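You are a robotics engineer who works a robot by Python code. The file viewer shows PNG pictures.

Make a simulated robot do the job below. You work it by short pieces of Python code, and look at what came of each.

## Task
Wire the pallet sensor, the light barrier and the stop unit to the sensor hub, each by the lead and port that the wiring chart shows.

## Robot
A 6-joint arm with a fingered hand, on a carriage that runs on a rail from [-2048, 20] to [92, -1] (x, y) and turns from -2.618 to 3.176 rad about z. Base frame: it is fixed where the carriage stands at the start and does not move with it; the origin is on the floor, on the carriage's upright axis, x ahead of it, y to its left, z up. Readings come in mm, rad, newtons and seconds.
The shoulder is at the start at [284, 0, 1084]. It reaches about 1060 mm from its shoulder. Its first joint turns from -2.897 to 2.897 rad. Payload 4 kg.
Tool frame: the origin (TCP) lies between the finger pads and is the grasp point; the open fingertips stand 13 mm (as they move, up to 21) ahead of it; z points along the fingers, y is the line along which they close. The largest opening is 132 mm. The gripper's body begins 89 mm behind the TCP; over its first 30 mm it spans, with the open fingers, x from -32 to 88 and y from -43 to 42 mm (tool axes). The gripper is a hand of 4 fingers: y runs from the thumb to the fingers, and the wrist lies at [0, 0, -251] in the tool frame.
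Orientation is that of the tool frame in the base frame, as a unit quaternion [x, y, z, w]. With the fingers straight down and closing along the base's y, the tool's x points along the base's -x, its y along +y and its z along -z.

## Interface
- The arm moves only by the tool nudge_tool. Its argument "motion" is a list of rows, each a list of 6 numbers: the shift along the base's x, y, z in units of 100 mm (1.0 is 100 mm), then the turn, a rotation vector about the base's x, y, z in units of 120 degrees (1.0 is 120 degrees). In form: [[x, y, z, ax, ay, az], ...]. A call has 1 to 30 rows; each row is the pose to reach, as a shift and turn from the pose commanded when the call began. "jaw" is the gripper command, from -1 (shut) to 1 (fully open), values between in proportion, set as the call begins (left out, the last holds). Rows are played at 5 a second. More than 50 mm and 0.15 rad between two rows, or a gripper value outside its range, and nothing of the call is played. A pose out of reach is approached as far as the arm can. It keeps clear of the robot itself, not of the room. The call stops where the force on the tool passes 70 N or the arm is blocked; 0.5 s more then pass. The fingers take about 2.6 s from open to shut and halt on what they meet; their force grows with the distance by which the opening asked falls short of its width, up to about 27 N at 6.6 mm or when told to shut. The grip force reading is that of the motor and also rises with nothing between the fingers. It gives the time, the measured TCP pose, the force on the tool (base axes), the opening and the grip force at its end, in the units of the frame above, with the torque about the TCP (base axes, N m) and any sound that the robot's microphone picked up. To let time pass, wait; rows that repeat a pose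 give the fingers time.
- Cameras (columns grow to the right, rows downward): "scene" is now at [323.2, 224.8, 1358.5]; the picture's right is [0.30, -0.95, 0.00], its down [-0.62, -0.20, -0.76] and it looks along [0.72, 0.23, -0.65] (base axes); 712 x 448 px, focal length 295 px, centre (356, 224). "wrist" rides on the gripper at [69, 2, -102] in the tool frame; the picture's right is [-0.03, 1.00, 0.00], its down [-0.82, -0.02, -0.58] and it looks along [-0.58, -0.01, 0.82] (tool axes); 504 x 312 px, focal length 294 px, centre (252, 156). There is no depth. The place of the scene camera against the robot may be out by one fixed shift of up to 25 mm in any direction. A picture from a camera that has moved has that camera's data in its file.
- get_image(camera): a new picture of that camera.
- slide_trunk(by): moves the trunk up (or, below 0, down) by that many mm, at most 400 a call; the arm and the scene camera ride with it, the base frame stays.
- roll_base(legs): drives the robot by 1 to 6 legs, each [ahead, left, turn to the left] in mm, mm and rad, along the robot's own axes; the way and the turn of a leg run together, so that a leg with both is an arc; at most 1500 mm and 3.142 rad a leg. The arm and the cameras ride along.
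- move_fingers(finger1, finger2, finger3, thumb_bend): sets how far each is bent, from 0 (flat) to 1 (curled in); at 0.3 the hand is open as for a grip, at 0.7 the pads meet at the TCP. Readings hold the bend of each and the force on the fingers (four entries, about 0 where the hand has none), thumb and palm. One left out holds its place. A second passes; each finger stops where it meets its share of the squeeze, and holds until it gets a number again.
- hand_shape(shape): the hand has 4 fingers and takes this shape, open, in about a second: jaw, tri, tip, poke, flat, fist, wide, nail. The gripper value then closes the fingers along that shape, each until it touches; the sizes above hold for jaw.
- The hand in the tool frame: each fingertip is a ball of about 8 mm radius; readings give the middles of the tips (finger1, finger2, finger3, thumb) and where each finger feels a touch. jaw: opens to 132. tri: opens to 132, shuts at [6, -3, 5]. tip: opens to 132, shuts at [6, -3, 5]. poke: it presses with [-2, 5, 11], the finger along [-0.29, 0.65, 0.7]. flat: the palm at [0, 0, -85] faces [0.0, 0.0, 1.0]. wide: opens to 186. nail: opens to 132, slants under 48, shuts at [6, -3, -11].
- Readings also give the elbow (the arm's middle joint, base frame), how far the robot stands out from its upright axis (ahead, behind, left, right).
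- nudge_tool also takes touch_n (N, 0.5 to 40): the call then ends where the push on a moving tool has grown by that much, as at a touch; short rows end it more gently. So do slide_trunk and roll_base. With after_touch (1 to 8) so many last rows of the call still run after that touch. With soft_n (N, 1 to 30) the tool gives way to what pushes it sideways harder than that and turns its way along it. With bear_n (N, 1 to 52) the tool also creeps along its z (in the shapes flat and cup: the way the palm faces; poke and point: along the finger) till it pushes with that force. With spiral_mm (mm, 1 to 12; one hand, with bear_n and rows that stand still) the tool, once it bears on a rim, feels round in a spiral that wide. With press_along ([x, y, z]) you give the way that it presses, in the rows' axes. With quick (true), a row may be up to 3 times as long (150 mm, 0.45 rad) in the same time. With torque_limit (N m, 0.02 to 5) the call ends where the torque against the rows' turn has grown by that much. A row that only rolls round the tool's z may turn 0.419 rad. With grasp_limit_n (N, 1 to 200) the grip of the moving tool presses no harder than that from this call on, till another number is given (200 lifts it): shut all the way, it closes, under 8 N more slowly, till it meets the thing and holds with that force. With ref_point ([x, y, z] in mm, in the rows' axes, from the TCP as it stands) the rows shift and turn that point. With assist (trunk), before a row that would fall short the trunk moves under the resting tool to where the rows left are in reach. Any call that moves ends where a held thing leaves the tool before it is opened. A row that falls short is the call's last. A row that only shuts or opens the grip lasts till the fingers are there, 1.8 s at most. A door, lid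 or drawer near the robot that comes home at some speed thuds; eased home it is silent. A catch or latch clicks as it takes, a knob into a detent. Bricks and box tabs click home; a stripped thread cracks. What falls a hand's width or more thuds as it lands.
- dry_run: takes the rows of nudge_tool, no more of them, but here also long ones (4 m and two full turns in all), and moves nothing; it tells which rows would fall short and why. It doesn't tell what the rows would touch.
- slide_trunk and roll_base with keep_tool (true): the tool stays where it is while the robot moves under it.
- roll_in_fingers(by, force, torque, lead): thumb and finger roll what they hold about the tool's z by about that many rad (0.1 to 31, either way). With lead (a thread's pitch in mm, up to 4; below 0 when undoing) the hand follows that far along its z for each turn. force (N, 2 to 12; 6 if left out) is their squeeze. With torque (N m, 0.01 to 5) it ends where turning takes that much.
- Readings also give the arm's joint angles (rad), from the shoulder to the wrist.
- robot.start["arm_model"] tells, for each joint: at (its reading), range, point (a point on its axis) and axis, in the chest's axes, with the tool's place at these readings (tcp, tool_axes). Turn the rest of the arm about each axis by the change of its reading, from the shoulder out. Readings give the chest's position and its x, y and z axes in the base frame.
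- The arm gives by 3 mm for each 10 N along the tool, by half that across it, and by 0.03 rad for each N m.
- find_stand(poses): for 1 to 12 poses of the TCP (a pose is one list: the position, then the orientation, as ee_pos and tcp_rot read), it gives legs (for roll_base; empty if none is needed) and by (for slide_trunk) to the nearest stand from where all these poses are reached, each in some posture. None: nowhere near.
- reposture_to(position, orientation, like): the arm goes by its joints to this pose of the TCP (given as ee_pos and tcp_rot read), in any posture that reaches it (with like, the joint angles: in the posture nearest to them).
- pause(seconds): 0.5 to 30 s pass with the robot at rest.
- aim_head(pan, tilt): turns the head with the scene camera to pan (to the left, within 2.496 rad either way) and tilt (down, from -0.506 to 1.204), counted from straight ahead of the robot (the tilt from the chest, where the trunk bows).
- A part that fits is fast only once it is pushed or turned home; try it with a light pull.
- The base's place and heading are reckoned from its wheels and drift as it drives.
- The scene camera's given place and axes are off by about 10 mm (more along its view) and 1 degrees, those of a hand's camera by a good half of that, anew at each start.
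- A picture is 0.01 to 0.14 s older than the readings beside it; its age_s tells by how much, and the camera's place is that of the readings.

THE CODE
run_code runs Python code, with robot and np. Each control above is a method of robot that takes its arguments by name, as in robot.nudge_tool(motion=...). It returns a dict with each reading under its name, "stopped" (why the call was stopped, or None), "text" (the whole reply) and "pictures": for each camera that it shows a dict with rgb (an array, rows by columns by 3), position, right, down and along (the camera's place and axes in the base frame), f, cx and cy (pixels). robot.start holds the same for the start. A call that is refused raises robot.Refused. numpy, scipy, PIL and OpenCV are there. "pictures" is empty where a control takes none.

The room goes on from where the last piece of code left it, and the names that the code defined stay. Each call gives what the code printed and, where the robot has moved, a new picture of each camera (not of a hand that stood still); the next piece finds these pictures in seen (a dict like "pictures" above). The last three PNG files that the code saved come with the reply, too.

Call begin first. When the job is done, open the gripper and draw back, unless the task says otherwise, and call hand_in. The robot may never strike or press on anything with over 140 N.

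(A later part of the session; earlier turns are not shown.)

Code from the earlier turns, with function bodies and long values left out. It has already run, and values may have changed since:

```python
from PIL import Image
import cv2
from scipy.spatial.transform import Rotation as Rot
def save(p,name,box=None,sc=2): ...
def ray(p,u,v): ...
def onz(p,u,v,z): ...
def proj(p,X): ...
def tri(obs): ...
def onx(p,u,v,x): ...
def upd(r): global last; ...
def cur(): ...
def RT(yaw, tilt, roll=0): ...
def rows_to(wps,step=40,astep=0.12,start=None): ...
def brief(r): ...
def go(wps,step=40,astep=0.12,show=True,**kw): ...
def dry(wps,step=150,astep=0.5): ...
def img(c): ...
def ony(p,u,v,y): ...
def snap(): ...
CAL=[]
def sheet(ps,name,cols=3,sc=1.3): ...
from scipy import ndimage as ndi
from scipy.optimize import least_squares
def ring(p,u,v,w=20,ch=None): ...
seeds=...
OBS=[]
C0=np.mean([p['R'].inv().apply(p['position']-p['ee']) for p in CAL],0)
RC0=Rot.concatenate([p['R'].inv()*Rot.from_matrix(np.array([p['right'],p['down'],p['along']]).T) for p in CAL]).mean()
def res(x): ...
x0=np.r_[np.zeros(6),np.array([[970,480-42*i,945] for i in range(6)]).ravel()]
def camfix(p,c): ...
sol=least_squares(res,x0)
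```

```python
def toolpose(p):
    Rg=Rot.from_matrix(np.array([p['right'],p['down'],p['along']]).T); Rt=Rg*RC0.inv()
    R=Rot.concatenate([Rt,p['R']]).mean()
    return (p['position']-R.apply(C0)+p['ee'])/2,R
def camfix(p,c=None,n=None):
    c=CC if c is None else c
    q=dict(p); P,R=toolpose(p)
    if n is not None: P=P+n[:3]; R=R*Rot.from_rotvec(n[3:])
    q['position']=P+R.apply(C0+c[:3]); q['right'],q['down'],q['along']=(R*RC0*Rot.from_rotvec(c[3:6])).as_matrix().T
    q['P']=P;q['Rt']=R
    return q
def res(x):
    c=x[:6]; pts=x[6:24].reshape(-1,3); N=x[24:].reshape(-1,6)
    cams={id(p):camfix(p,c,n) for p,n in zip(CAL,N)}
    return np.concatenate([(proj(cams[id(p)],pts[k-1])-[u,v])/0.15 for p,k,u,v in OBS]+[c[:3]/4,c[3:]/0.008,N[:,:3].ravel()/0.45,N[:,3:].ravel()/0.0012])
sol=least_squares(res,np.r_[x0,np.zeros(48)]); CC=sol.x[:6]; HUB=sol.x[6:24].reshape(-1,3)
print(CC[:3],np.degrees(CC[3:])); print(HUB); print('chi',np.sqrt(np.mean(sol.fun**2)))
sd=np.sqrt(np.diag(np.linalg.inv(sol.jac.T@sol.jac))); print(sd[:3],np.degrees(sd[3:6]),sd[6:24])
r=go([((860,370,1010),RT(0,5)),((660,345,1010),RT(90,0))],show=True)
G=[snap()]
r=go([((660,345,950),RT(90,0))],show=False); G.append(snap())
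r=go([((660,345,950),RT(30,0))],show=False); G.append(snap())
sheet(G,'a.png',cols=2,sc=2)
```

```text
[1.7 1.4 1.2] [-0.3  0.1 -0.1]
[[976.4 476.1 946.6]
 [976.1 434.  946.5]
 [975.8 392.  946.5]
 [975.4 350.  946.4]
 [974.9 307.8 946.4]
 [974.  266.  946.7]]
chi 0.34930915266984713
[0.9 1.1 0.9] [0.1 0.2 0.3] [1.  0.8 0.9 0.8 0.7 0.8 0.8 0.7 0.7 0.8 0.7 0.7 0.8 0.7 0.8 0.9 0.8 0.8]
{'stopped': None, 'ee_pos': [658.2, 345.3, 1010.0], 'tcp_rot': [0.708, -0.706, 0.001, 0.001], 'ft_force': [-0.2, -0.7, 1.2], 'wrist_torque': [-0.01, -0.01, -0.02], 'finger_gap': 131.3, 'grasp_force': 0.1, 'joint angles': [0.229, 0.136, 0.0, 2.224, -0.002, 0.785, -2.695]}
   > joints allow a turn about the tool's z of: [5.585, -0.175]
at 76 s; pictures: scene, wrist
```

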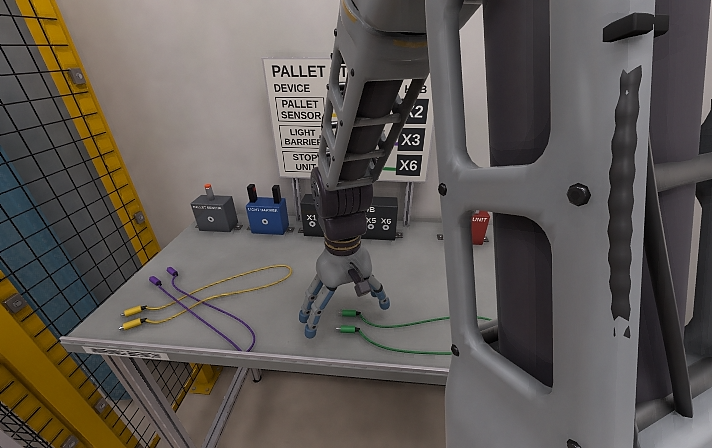

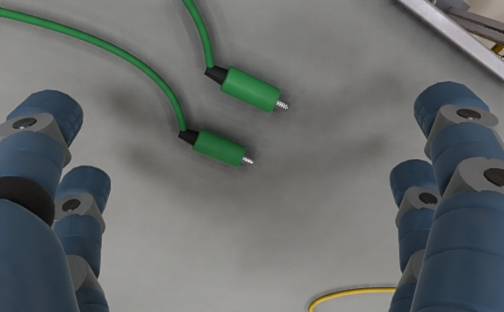

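```python
from PIL import ImageDraw
def zoom(p,box,sc=6,grid=10,marks=[]):
    im=Image.fromarray(p['rgb']).crop(box).resize(((box[2]-box[0])*sc,(box[3]-box[1])*sc),Image.BICUBIC)
    d=ImageDraw.Draw(im)
    for x in range(-(-box[0]//grid)*grid,box[2],grid):
        d.line([((x-box[0])*sc,0),((x-box[0])*sc,8)],fill='yellow'); d.text(((x-box[0])*sc+2,8),str(x),fill='yellow')
    for y in range(-(-box[1]//grid)*grid,box[3],grid):
        d.line([(0,(y-box[1])*sc),(8,(y-box[1])*sc)],fill='yellow'); d.text((10,(y-box[1])*sc),str(y),fill='yellow')
    for u,v in marks:
        x,y=(u-box[0])*sc,(v-box[1])*sc; d.line([(x-5,y),(x+5,y)],fill='red'); d.line([(x,y-5),(x,y+5)],fill='red')
    return im
def hcat(ims,name):
    M=Image.new('RGB',(sum(i.width for i in ims),max(i.height for i in ims))); x=0
    for i in ims: M.paste(i,(x,0)); x+=i.width
    M.save(name)
hcat([zoom(G[2],(170,50,300,180)),zoom(G[1],(190,60,320,190))],'z.png')
sheet(G,'b.png',cols=3,sc=1)
```

```text
at 76 s; pictures: z.png, b.png
```

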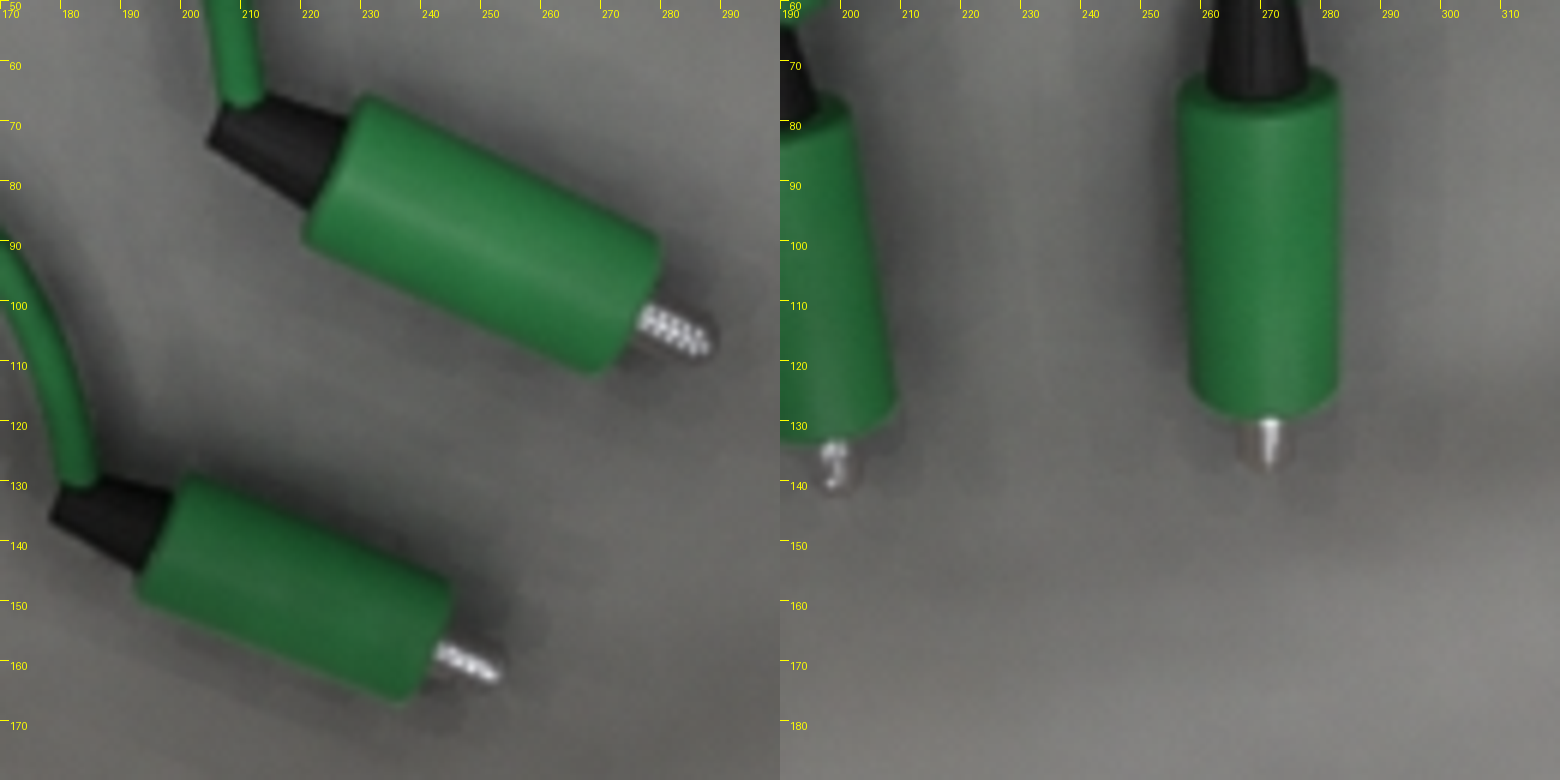

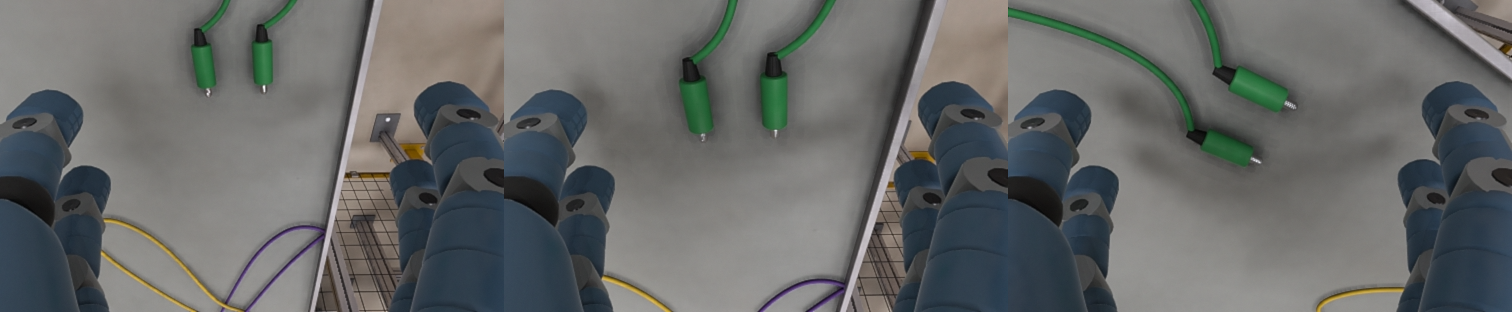

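```python
g=[camfix(p) for p in G]
print(tri([(g[2],289.5,108),(g[1],271,139),(g[0],264,94)]))
print(tri([(g[2],254.5,162.5),(g[1],199,142.5),(g[0],208.5,97)]))
print(tri([(g[2],226,77.5),(g[1],269.5,75)]))
print(tri([(g[2],274,101.5),(g[1],270.5,123)]))
for z in [908]:
  for uv in [(206.5,70.5),(226,77.5),(274,101.5),(289.5,108),(231.5,65.5),(220.3,89.5),(180,133.5),(197.5,139),(241,157.5),(254.5,162.5)]:
    print(uv,onz(g[2],*uv,z))
print(onz(g[1],256.5,85,908)-onz(g[1],283.3,85,908),onz(g[1],266,133,908)-onz(g[1],275.7,133,908))
c=camfix(CAL[7]); print('hub bottom',onx(c,252,166.5,976.5))
c=camfix(CAL[1]); print('hub bottom',onx(c,252,128,976.5),onx(c,252,259,976.5))
hcat([zoom(CAL[7],(190,195,320,245),sc=10)],'z.png')
```

```text
(array([648.4, 362.9, 910. ]), [array([-0.7, -0.9]), array([0.2, 0.3]), array([-0.3,  0.6])])
(array([689.2, 364.4, 909.6]), [array([-0.6, -0.7]), array([0.3, 0.2]), array([-0.4,  0.6])])
(array([650. , 326.5, 909.1]), [array([-0.5, -0.9]), array([-0.5,  0.9])])
(array([649.3, 353.9, 909. ]), [array([-0.8, -1.5]), array([-0.7,  1.4])])
(206.5, 70.5) [652.1 317.  908. ]
(226, 77.5) [650.7 327.  908. ]
(274, 101.5) [650.2 355.  908. ]
(289.5, 108) [649.4 364.2 908. ]
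(231.5, 65.5) [643.9 326.7 908. ]
(220.3, 89.5) [657.9 327.2 908. ]
(180, 133.5) [693.  318.5 908. ]
(197.5, 139) [691.6 328.6 908. ]
(241, 157.5) [691.1 356.7 908. ]
(254.5, 162.5) [690.5 365.6 908. ]
[13.6 -0.3  0. ] [ 5.5 -0.1  0. ]
hub bottom [976.5 371.6 902.6]
hub bottom [976.5 369.2 902.6] [ 976.5  367.7 1012.7]
at 76 s; pictures: z.png
```

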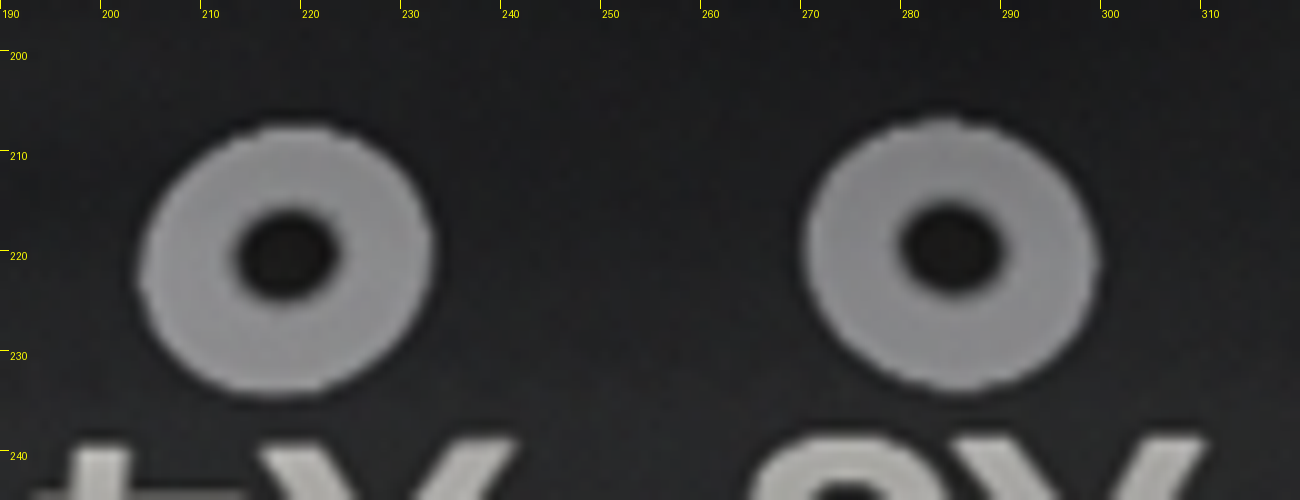

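```python
r=go([((660,345,1040),None),((830,60,1040),RT(0,10))],show=False)
SU=[]
for P,R in [((880,40,985),RT(0,15)),((890,70,985),RT(-30,10)),((890,10,985),RT(30,10)),((915,40,965),RT(0,0))]:
    r=go([(P,R)],show=False)
    if r['stopped']: brief(r); break
    SU.append(snap()); print(SU[-1]['ee'],r['joint angles'])
sheet(SU,'a.png',cols=2,sc=1.5)
```

```text
[882.6  38.1 984.1] [0.937, 0.454, 0.0, 1.847, 0.117, 0.588, -1.916]
[889.6  70.1 986.2] [0.827, 0.489, 0.0, 1.766, -0.099, 0.724, -1.133]
[889.9  11.7 985.7] [1.005, 0.541, 0.0, 1.677, 0.183, 0.817, -2.538]
[915.8  39.  963.2] [0.895, 0.66, 0.0, 1.513, -0.002, 0.969, -1.789]
at 87 s; pictures: scene, wrist, a.png
```

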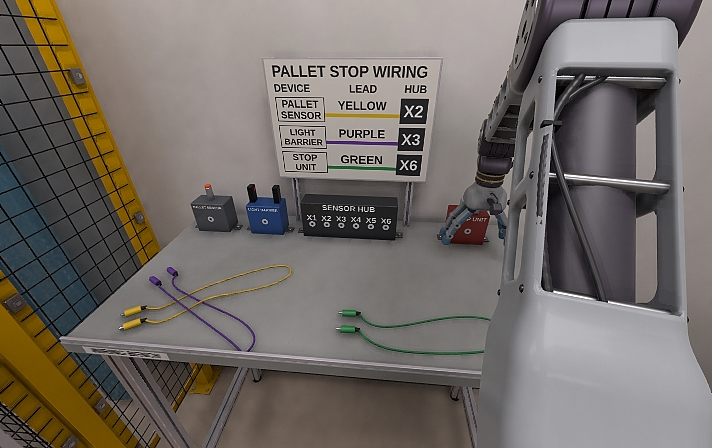

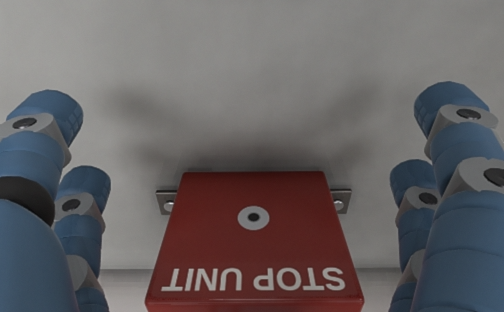

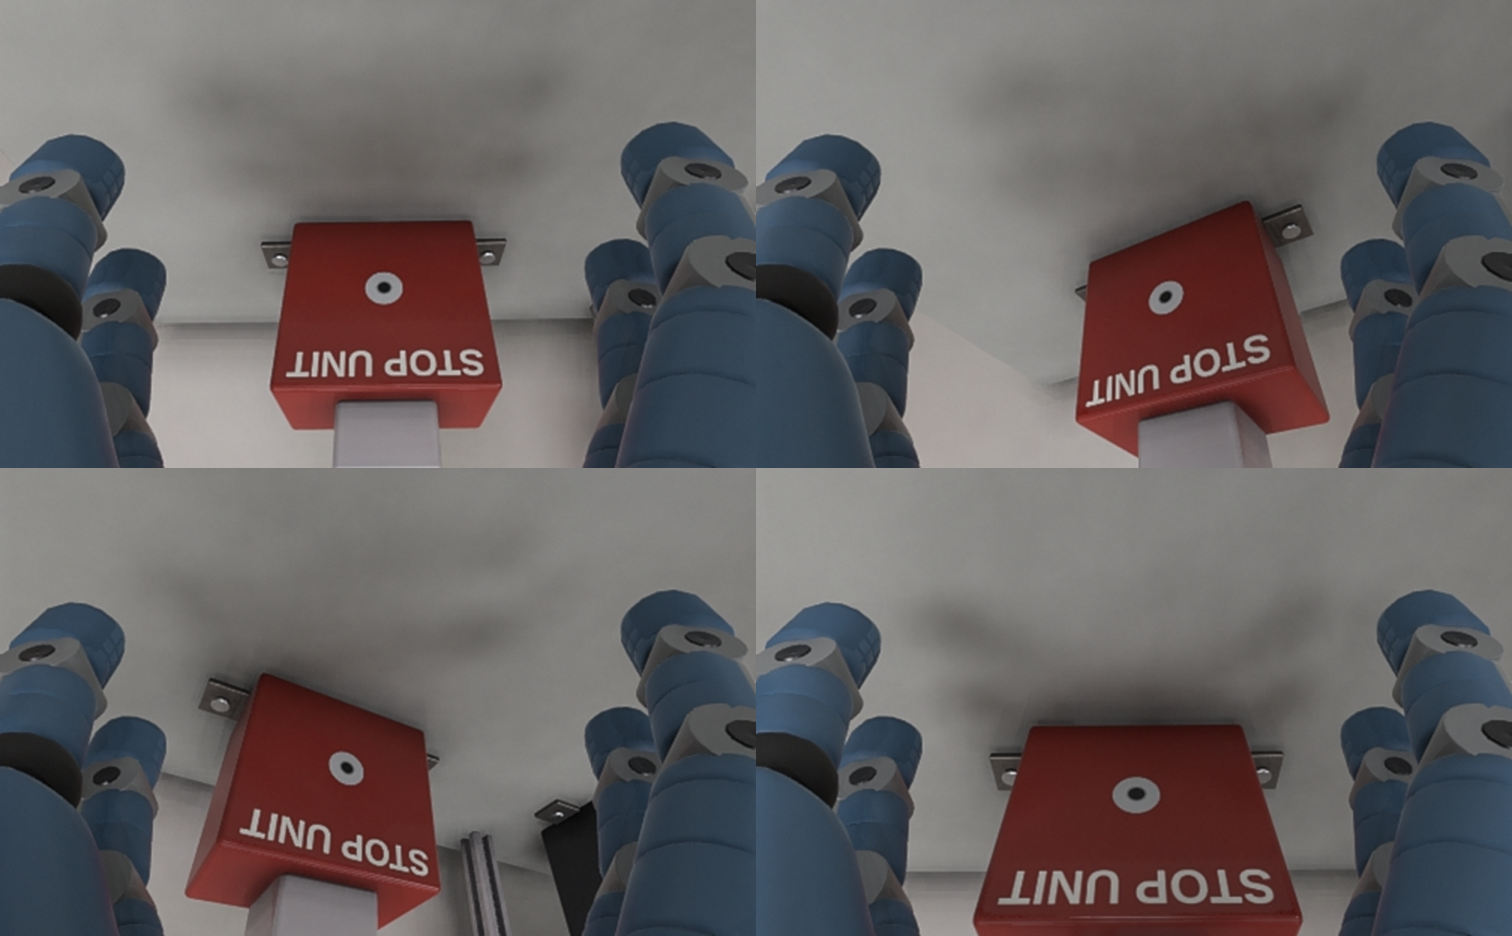

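```python
def portfit(ps,X0,ch=None):
    obs=[]
    for p in ps:
        c=camfix(p); u,v=proj(c,X0); e=ring(p,u,v,w=24,ch=ch); obs.append((c,e[0],e[1]))
    return tri(obs)
c=[camfix(p) for p in SU]
X,_=tri([(c[0],256,192),(c[1],273,198),(c[2],231,200),(c[3],253.5,217.5)])
PSU,e=portfit(SU,X); print(PSU,e)
print(onz(c[3],184,172.3,902),onz(c[3],323,171.5,902))
r=go([((880,40,1000),RT(0,10)),((860,600,1010),RT(0,15))],show=False)
LB=[]
for P,R in [((880,615,985),RT(0,15)),((890,640,985),RT(-20,20)),((890,585,985),RT(30,10)),((915,615,965),RT(0,0))]:
    rows=rows_to([(P,R)]); t=robot.dry_run(motion=rows)['text']
    if not t.startswith('every'): print(t); continue
    r=go([(P,R)],show=False)
    if r['stopped']: brief(r); break
    LB.append(snap()); print(LB[-1]['ee'],r['joint angles'],r['chest position'])
sheet(LB,'a.png',cols=2,sc=1.5)
```

```text
[972.6  40.8 946.3] [array([0.2, 1.3]), array([ 0.1, -0.2]), array([-0.5, -0.1]), array([ 0.1, -1.4])]
[974.4  -8.2 902. ] [975.7  89.8 902. ]
[881.4 613.6 984.9] [-0.035, 0.757, 0.0, 1.293, -0.216, 0.906, -0.752] [306.4, 177.3, 1084.9]
[890.9 641.4 985.6] [-0.103, 0.843, 0.0, 1.147, -0.374, 1.021, -0.271] [306.4, 177.3, 1085.0]
[889.3 585.5 985.3] [0.058, 0.738, 0.0, 1.312, -0.024, 0.911, -1.461] [306.4, 177.2, 1085.0]
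[915.2 614.4 964.6] [0.051, 0.997, 0.0, 0.853, -0.003, 1.297, -0.951] [306.5, 177.5, 1084.9]
at 98 s; pictures: scene, wrist, a.png
```

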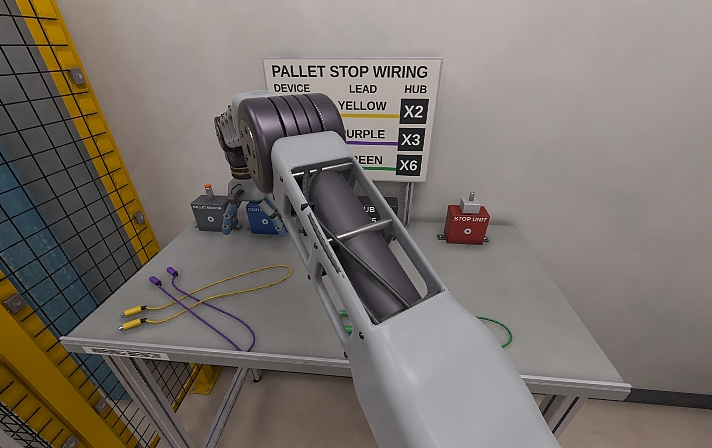

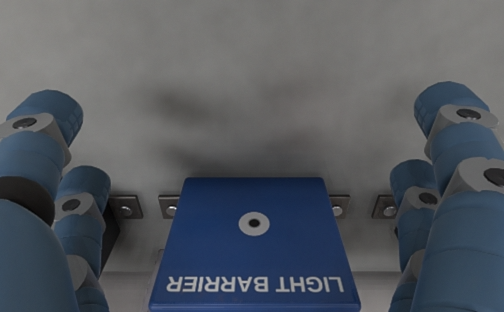

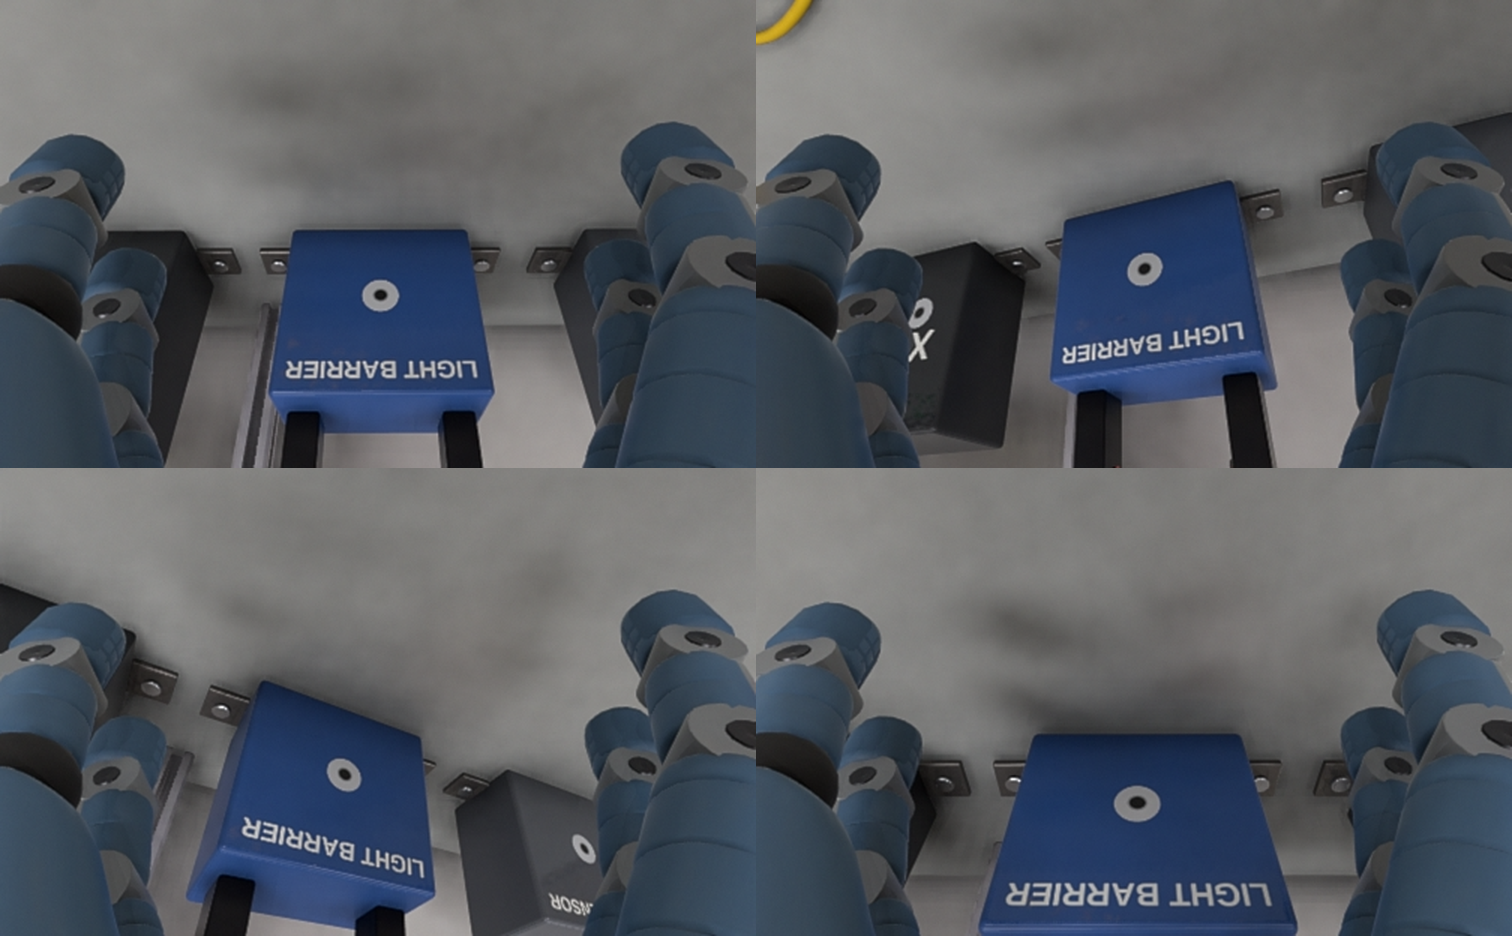

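```python
c=[camfix(p) for p in LB]
X,_=tri([(c[0],253.5,197),(c[1],259,179),(c[2],229,204.5),(c[3],254,223.5)])
PLB,e=portfit(LB,X,ch=0); print(PLB,e)
print(onz(c[3],187,177.7,902),onz(c[3],321,177.5,902))
print('PS approx',onx(c[2],389,253.5,979))
for roll in [0,10,20,30]:
    print(roll); dry([((900,700,990),RT(0,0,roll)),((945,775,951),RT(0,0,roll))])
PS=[]
for P,R in [((880,740,1000),RT(0,15,20)),((890,780,990),RT(-20,20,20)),((890,745,985),RT(30,10,0)),((915,770,985),RT(0,0,25))]:
    rows=rows_to([(P,R)]); t=robot.dry_run(motion=rows)['text']
    if not t.startswith('every'): print(t); continue
    r=go([(P,R)],show=False)
    if r['stopped']: brief(r); break
    PS.append(snap()); print(PS[-1]['ee'],r['joint angles'],r['chest position'])
sheet(PS,'a.png',cols=2,sc=1.5)
```

```text
[977.7 616.  947. ] [array([0.7, 0.1]), array([0.1, 0. ]), array([-0.1,  0.2]), array([-0.9, -0.4])]
[979.3 568.1 902. ] [980.3 664.8 902. ]
PS approx [979.  780.7 946.8]
0
would fall short: row 2 (row 2: the arm is stretched; short by 98.0 mm and 0.0 rad; no clear posture reaches the last pose from here; with assist the robot looks for a place from which the rows are in reach)
fingertips at the last pose, as now bent (base frame): [[927.0, 849.0, 945.0], [963.0, 848.0, 945.0], [963.0, 701.0, 945.0], [927.0, 701.0, 946.0]]
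10
would fall short: row 2 (row 2: the arm is stretched; short by 62.0 mm and 0.0 rad; no clear posture reaches the last pose from here; it does with the tool turned by [0.367, -0.367, -0.07] rad about the base axes; with assist the robot looks for a place from which the rows are in reach)
fingertips at the last pose, as now bent (base frame): [[927.0, 849.0, 958.0], [963.0, 848.0, 958.0], [963.0, 703.0, 933.0], [927.0, 703.0, 933.0]]
20
would fall short: row 2 (row 2: the arm is stretched; short by 26.0 mm and 0.0 rad; no clear posture reaches the last pose from here; it does with the tool turned by [0.367, -0.349, -0.122] rad about the base axes; with assist the robot looks for a place from which the rows are in reach)
fingertips at the last pose, as now bent (base frame): [[927.0, 846.0, 971.0], [963.0, 845.0, 970.0], [963.0, 707.0, 920.0], [927.0, 707.0, 921.0]]
30
every row is in reach
fingertips at the last pose, as now bent (base frame): [[927.0, 842.0, 983.0], [963.0, 841.0, 982.0], [963.0, 713.0, 909.0], [927.0, 713.0, 909.0]]
[880.5 738.2 999.1] [-0.079, 0.824, 0.0, 1.164, 0.108, 0.726, -0.836] [306.4, 177.2, 1085.0]
[889.9 781.  991.5] [-0.19, 0.939, 0.0, 0.976, -0.291, 0.806, -0.133] [306.4, 177.4, 1084.9]
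[890.3 744.4 984.6] [-0.112, 1.087, 0.0, 0.628, -0.044, 1.258, -1.304] [306.5, 177.3, 1084.9]
[914.5 772.  983.7] [-0.005, 1.15, 0.0, 0.545, 0.354, 1.192, -0.988] [306.4, 177.3, 1084.9]
at 106 s; pictures: scene, wrist, a.png
```

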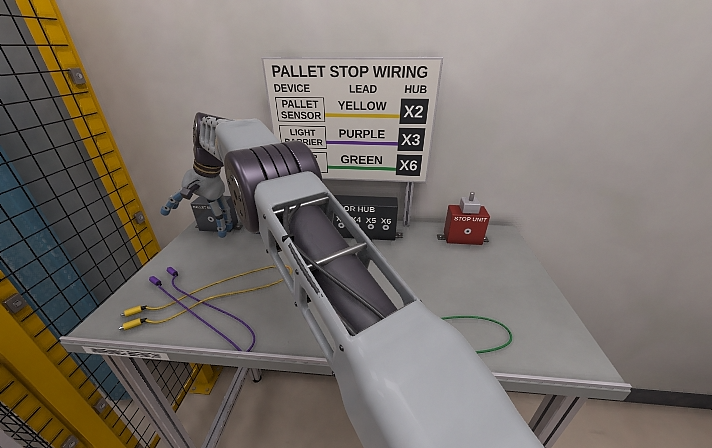

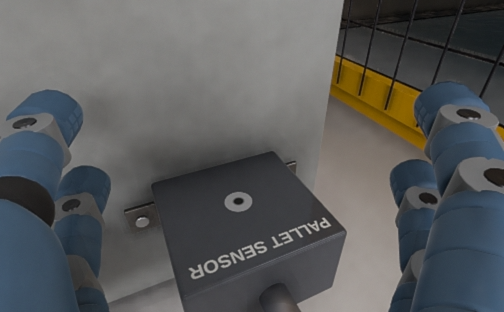

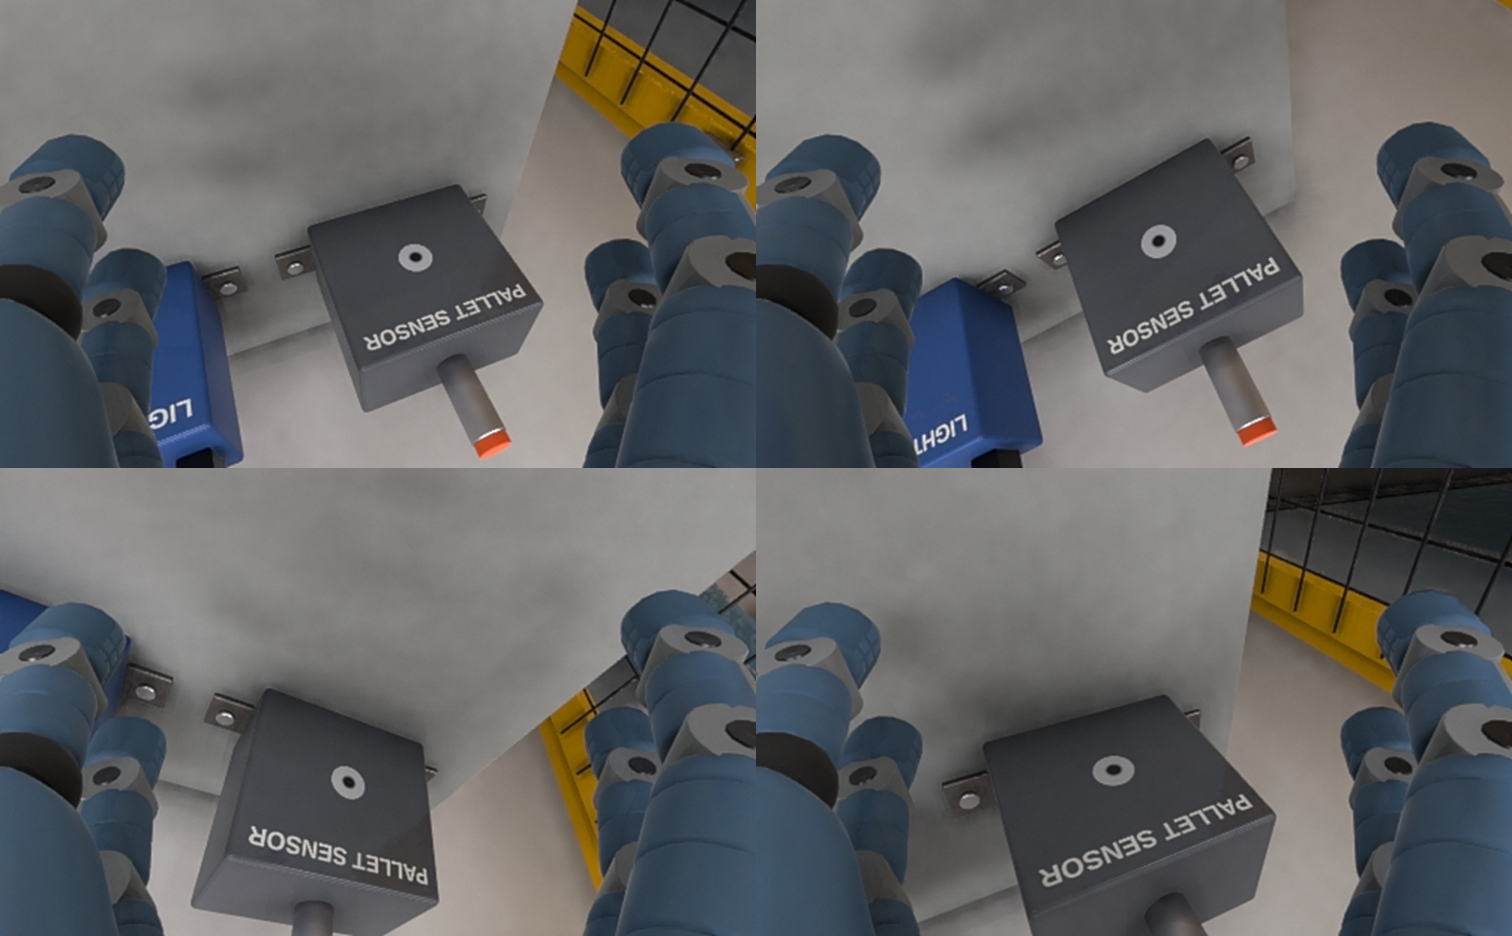

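```python
c=[camfix(p) for p in PS]
X,_=tri([(c[0],277,171.5),(c[1],268,161),(c[2],232,209.5),(c[3],238,201.5)])
PPS,e=portfit(PS,X); print(PPS,e)
r=go([((860,720,1030),RT(0,5,10)),((740,690,1010),RT(0,-10))])
Y=[snap()]
r=go([((700,700,1000),RT(70,0))]); Y.append(snap())
sheet(Y,'a.png',cols=2,sc=2)
```

```text
[979.  780.3 947.1] [array([-0.2, -0.1]), array([0.3, 0.7]), array([ 0.1, -1.2]), array([0.7, 0.4])]
{'stopped': None, 'ee_pos': [741.3, 690.3, 1011.1], 'tcp_rot': [0.003, 0.996, 0.002, -0.085], 'ft_force': [-0.1, 0.8, 0.5], 'wrist_torque': [0.0, 0.0, 0.03], 'finger_gap': 131.3, 'grasp_force': 0.1, 'joint angles': [-0.147, 0.801, 0.0, 1.121, 0.131, 1.333, -0.782]}
   > joints allow a turn about the tool's z of: [3.665, -2.094]
{'stopped': None, 'ee_pos': [699.1, 698.7, 1000.5], 'tcp_rot': [-0.573, 0.82, -0.001, 0.0], 'ft_force': [-0.3, -0.2, -0.7], 'wrist_torque': [0.01, 0.0, 0.02], 'finger_gap': 131.3, 'grasp_force': 0.1, 'joint angles': [-0.253, 0.688, 0.0, 1.356, -0.002, 1.1, -1.862]}
   > joints allow a turn about the tool's z of: [4.887, -1.047]
at 112 s; pictures: scene, wrist
```

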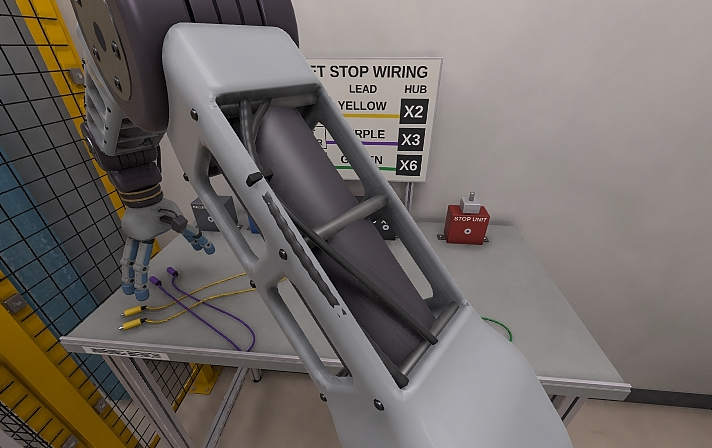

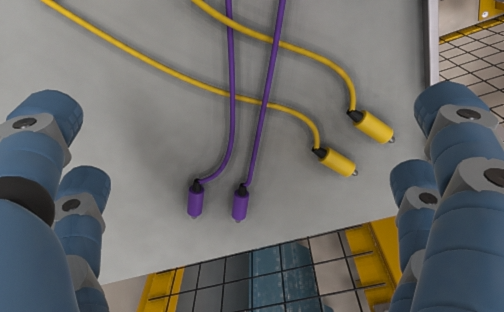

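```python
hcat([zoom(Y[1],(190,0,330,130),sc=6),zoom(Y[0],(180,20,400,220),sc=4)],'z.png')
r=go([((700,500,1020),RT(70,0)),((691,330,980),RT(90,0))])
for b in [0.0,0.15,0.45,0.6]:
    r=upd(robot.move_fingers(finger1=b,thumb_bend=b,finger2=0.62,finger3=0.62)); print(b,r['fingertips'],r['finger_gap'])
```

```text
{'stopped': None, 'ee_pos': [689.7, 330.4, 979.0], 'tcp_rot': [0.709, -0.706, 0.0, 0.0], 'ft_force': [-0.6, -0.5, 1.0], 'wrist_torque': [0.01, -0.01, 0.02], 'finger_gap': 131.3, 'grasp_force': 0.1, 'joint angles': [0.293, 0.23, 0.0, 2.194, -0.003, 0.716, -2.761]}
   > joints allow a turn about the tool's z of: [5.76, -0.175]
0.0 [[17.4, 102.4, -13.1], [-18.7, 30.5, 9.3], [-17.8, -29.5, 9.8], [18.1, -97.7, -9.8]] 186.6
0.15 [[18.0, 90.2, -2.7], [-17.6, 20.9, 4.7], [-17.1, -21.1, 5.1], [18.6, -89.4, -3.0]] 164.8
0.45 [[18.1, 59.9, 7.4], [-17.6, 20.9, 4.7], [-17.1, -21.1, 5.1], [17.0, -48.7, 5.5]] 94.4
0.6 [[19.0, 24.7, 5.3], [-17.6, 20.9, 4.7], [-17.1, -21.1, 5.1], [17.6, -24.4, 5.6]] 34.5
at 119 s; pictures: scene, wrist, z.png
```

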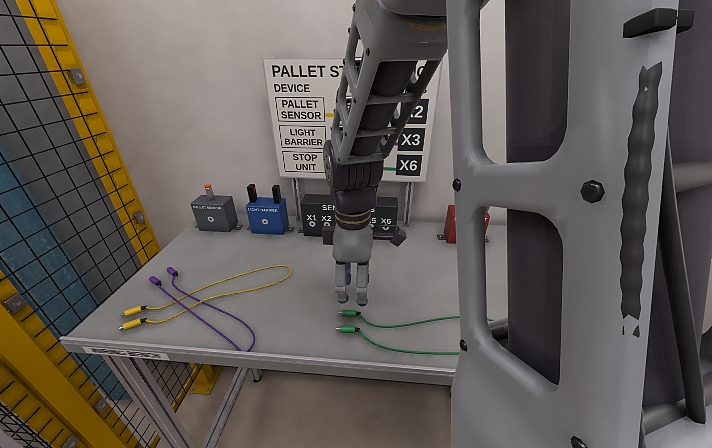

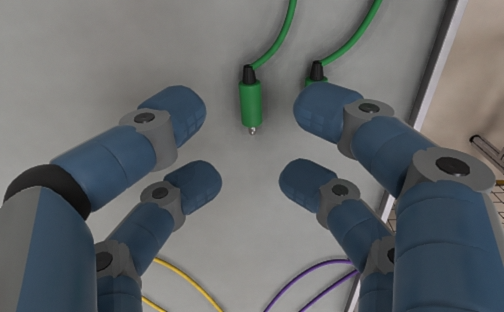

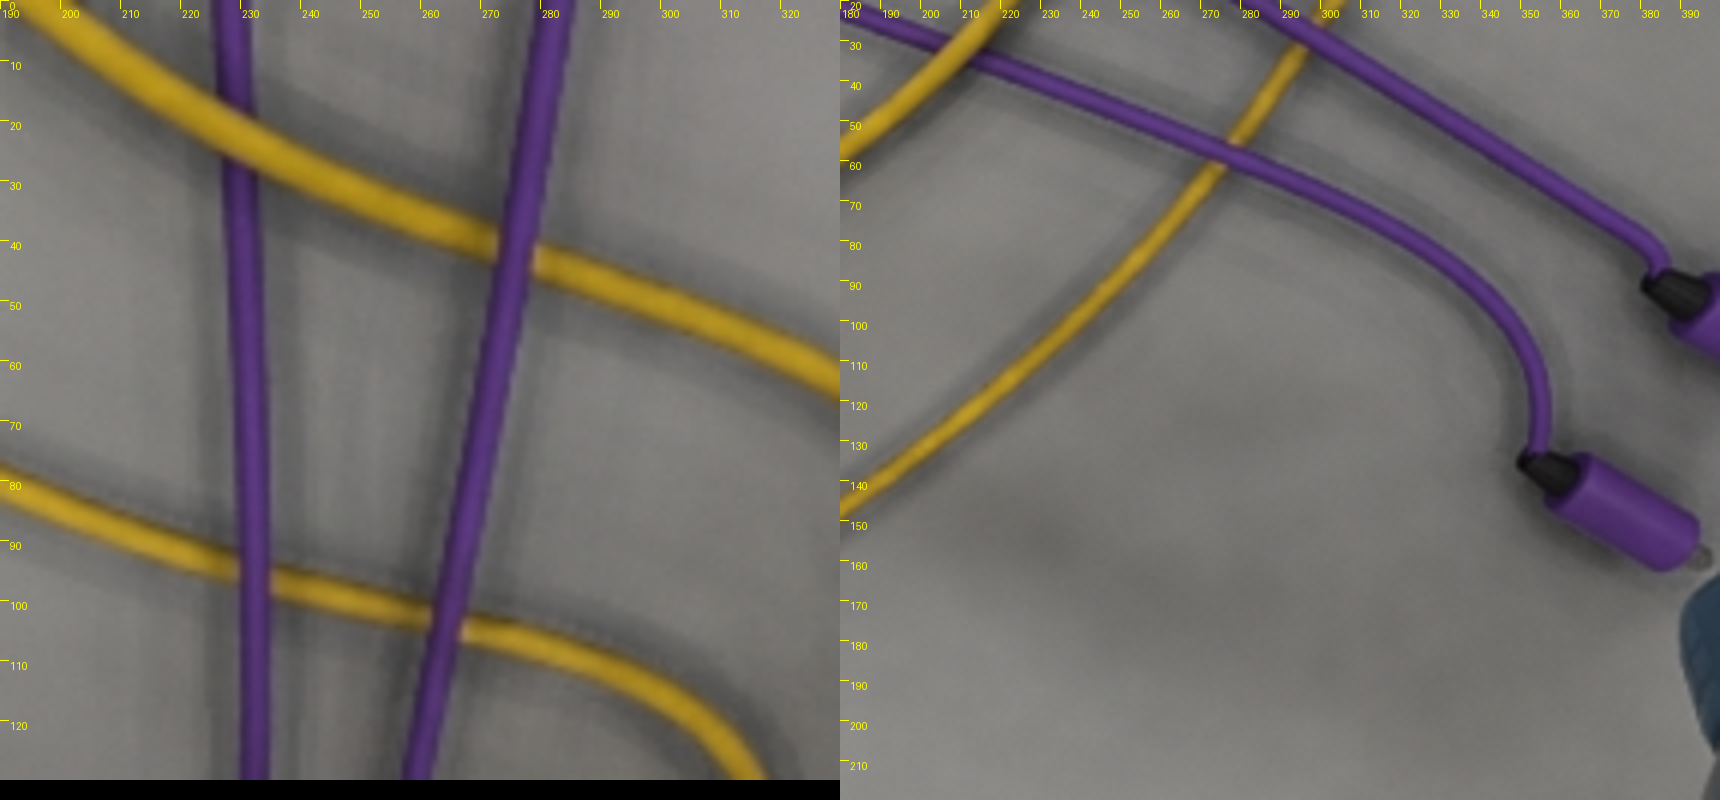

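```python
from scipy.spatial import ConvexHull
def colmap(p,col):
    a=p['rgb'].astype(float); R_,G_,B_=a[...,0],a[...,1],a[...,2]
    return {'g':G_-(R_+B_)/2,'y':np.maximum((R_+G_)/2-B_,0),'p':np.minimum((R_+B_)/2-G_,(R_-G_)*2.0)}[col]
def projN(c,X):
    d=X-c['position']; w=d@c['along']
    return np.c_[c['cx']+c['f']*(d@c['right'])/w,c['cy']+c['f']*(d@c['down'])/w]
def axv(yaw,pitch): 
    y,t=np.radians([yaw,pitch]); return np.array([np.cos(y)*np.cos(t),np.sin(y)*np.cos(t),np.sin(t)])
def circ(C,a,r,n=48):
    e1=np.cross(a,[0.01,0.02,1.]);e1/=np.linalg.norm(e1);e2=np.cross(a,e1);t=np.linspace(0,2*np.pi,n,endpoint=False)
    return C+r*(np.outer(np.cos(t),e1)+np.outer(np.sin(t),e2))
PL,PR=28.0,6.9
def hull(c,C,a,L=None,r=None):
    L=L or PL; r=r or PR
    pts=projN(c,np.vstack([circ(C+a*L/2,a,r-0.8),circ(C+a*(L/2-0.8),a,r),circ(C-a*(L/2-0.8),a,r),circ(C-a*L/2,a,r-0.8)]))
    return pts[ConvexHull(pts).vertices]
def sdist(H,Q):
    E=np.roll(H,-1,0)-H; N=np.c_[E[:,1],-E[:,0]]; N/=np.linalg.norm(N,axis=1)[:,None]
    return ((Q[:,None,:]-H[None])*N[None]).sum(2).max(1)
def edges(c,col,C,a,w=5):
    H=hull(c,C,a); Hc=np.vstack([H,H[:1]]); s=np.r_[0,np.cumsum(np.linalg.norm(np.diff(Hc,axis=0),axis=1))]
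    ss=np.arange(0,s[-1],1.5); f=lambda t:np.c_[np.interp(t%s[-1],s,Hc[:,0]),np.interp(t%s[-1],s,Hc[:,1])]
    Q=f(ss); T=f(ss+1)-f(ss-1); T/=np.linalg.norm(T,axis=1)[:,None]; N=np.c_[T[:,1],-T[:,0]]
    boot=projN(c,np.vstack([circ(C-a*14,a,4.6),circ(C-a*24,a,3)])); boot=boot[ConvexHull(boot).vertices]
    cm=colmap(c,col); rgb=c['rgb'].astype(float); blue=(rgb[...,2]-rgb[...,0])*(rgb[...,1]>rgb[...,0]+4)
    out=[]; t=np.arange(-w-2,w+2.01,0.25)
    for q,n,bd in zip(Q,N,sdist(boot,Q)):
        if bd<1.5: continue
        P_=q+np.outer(t,n)-0.5
        if P_.min()<0 or P_[:,0].max()>cm.shape[1]-1 or P_[:,1].max()>cm.shape[0]-1: continue
        v=ndi.map_coordinates(cm,[P_[:,1],P_[:,0]],order=1); g_=-np.gradient(ndi.gaussian_filter1d(v,2))
        i=8+np.argmax(g_[8:-8]); hi,lo=v[i-7],v[i+7]
        if hi-lo<10: continue
        if ndi.map_coordinates(blue,[P_[i+7:i+8,1],P_[i+7:i+8,0]],order=1)[0]>14: continue
        seg=v[i-7:i+8]; k=np.interp(-(hi+lo)/2,np.maximum.accumulate(-seg)+np.arange(15)*1e-6,t[i-7:i+8])
        out.append(q+n*k)
    return np.array(out)
def fitplug(cs,col,x0,sig,name='z.png',w0=6):
    # x = centre(3), yaw, pitch in the frame of the cameras given
    x0=np.array(x0,float); x=x0.copy()
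    for it,w in enumerate([w0,w0,4,2,2]):
        E=[edges(c,col,x[:3],axv(x[3],x[4]),w) for c in cs]
        def rf(x): return np.concatenate([sdist(hull(c,x[:3],axv(x[3],x[4])),e)/0.6 for c,e in zip(cs,E) if len(e)]+[(x-x0)/sig])
        so=least_squares(rf,x,loss='soft_l1',diff_step=None,x_scale=1.0); x=so.x
    ims=[]
    for c,e in zip(cs,E):
        a=axv(x[3],x[4]); m=proj(c,x[:3]).astype(int); box=(m[0]-55,m[1]-55,m[0]+55,m[1]+55); box=tuple(int(b) for b in box)
        im=zoom(c,box,sc=6); d=ImageDraw.Draw(im); T=lambda Q:[((u-box[0])*6,(v-box[1])*6) for u,v in Q]
        H=hull(c,x[:3],a); d.line(T(np.vstack([H,H[:1]])),fill='white')
        for cc,rr in [(x[:3]+a*21.5,2.75),(x[:3]-a*24,2.3),(x[:3]-a*14,4.3)]:
            Q=projN(c,circ(cc,a,rr)); d.line(T(np.vstack([Q,Q[:1]])),fill='cyan')
        for u,v in T(e): d.ellipse((u-1,v-1,u+1,v+1),fill='red')
        ims.append(im)
    if name: hcat(ims,name)
    sd=np.sqrt(np.diag(np.linalg.inv(so.jac.T@so.jac)))
    print('plug',np.round(x,2).tolist(),'sd',np.round(sd,2).tolist(),'n',[len(e) for e in E],'rms px',round(float(np.sqrt(np.mean(so.fun[:-5]**2))*0.6),2))
    return x
p=snap()
x=fitplug([camfix(p),g[1],g[2]],'g',[690.5,342,909,91,0],[5,5,3,10,0.1])
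x=fitplug([camfix(p)],'g',[690.5,342,909,91,0],[5,5,0.1,10,0.1],name=None)
print(onz(camfix(p),440,50,905),onz(camfix(p),450,50,905))
```

```text
plug [689.44, 340.71, 910.54, 91.93, -0.04] sd [0.05, 0.11, 0.14, 0.29, 0.11] n [75, 91, 83] rms px 0.85
plug [689.39, 341.02, 908.96, 92.07, -0.0] sd [0.07, 0.14, 0.11, 0.49, 0.1] n [73] rms px 0.41
[578.9 311.1 905. ] [573.1 311.2 905. ]
at 120 s; pictures: scene, wrist, z.png
```

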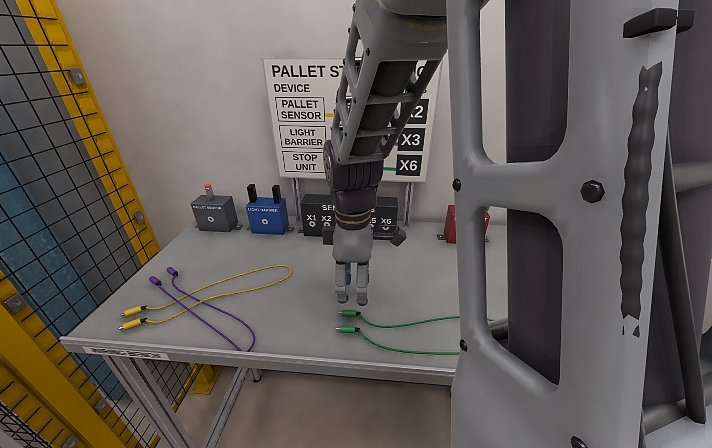

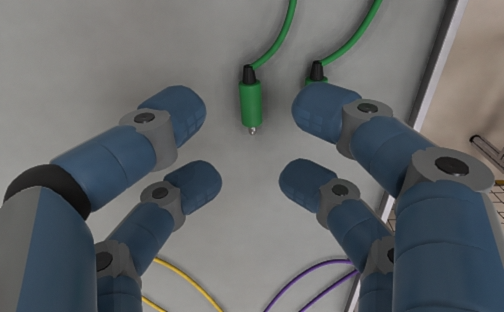

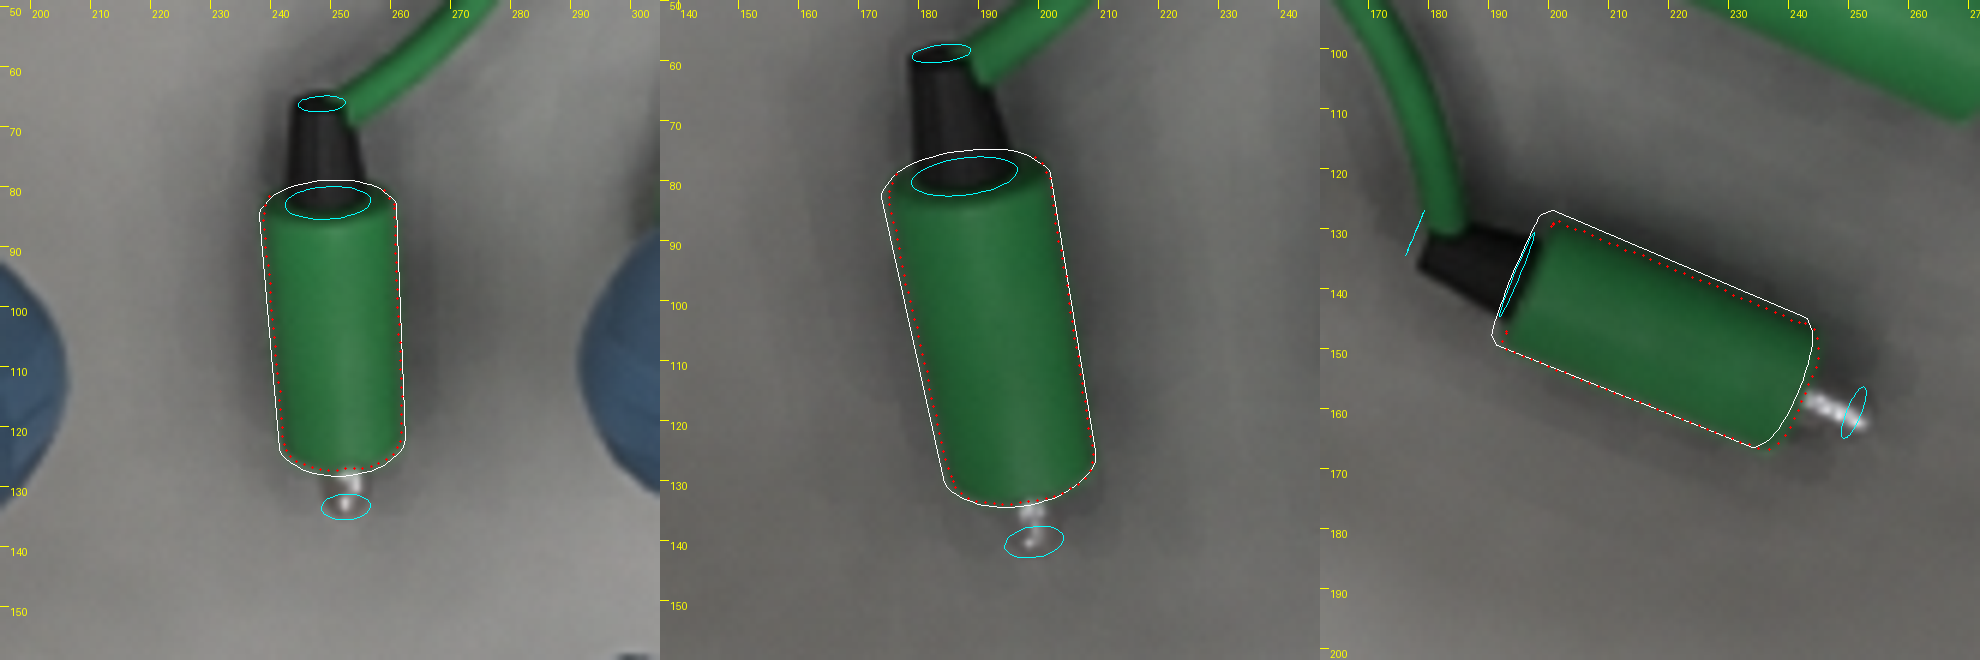

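```python
PL,PR=27.7,6.7
upd(robot.move_fingers(finger1=0.2,thumb_bend=0.2,finger2=0.63,finger3=0.63))
S_BACK=3.0
def pickpose(x,z): 
    a=axv(x[3],0); P=np.array(x[:3])-a*(18+S_BACK); P[2]=z; return P,RT(x[3],0)
r=go([pickpose(x,935)])
print(r['fingertips'])
p=snap(); c=camfix(p)
x=fitplug([c],'g',[x[0],x[1],909,x[3],0],[5,5,0.3,10,0.1])
print('in tool',c['Rt'].inv().apply(x[:3]-c['P']),c['Rt'].inv().apply(axv(x[3],x[4]))*57.3)
hcat([zoom(p,(140,70,370,260),sc=5,marks=[proj(c,c['P']+c['Rt'].apply(t)) for t in p['tips']])],'a.png')
```

```text
{'stopped': None, 'ee_pos': [690.2, 318.8, 935.4], 'tcp_rot': [0.719, -0.696, -0.001, -0.001], 'ft_force': [-0.9, 0.5, 0.3], 'wrist_torque': [0.0, 0.02, 0.0], 'finger_gap': 156.8, 'grasp_force': 0.1, 'joint angles': [0.323, 0.307, 0.0, 2.243, 0.007, 0.59, -2.827]}
   > joints allow a turn about the tool's z of: [5.76, -0.175]
[[17.9, 84.2, 0.2], [-17.9, 20.6, 5.2], [-17.9, -20.0, 4.6], [18.5, -87.0, -1.2]]
plug [689.38, 340.82, 909.25, 91.99, 0.01] sd [0.04, 0.34, 0.37, 0.3, 0.1] n [81] rms px 0.25
in tool [-21.3  -0.3  26.1] [-57.3   0.2   0.2]
at 123 s; pictures: scene, wrist, z.png, a.png
```

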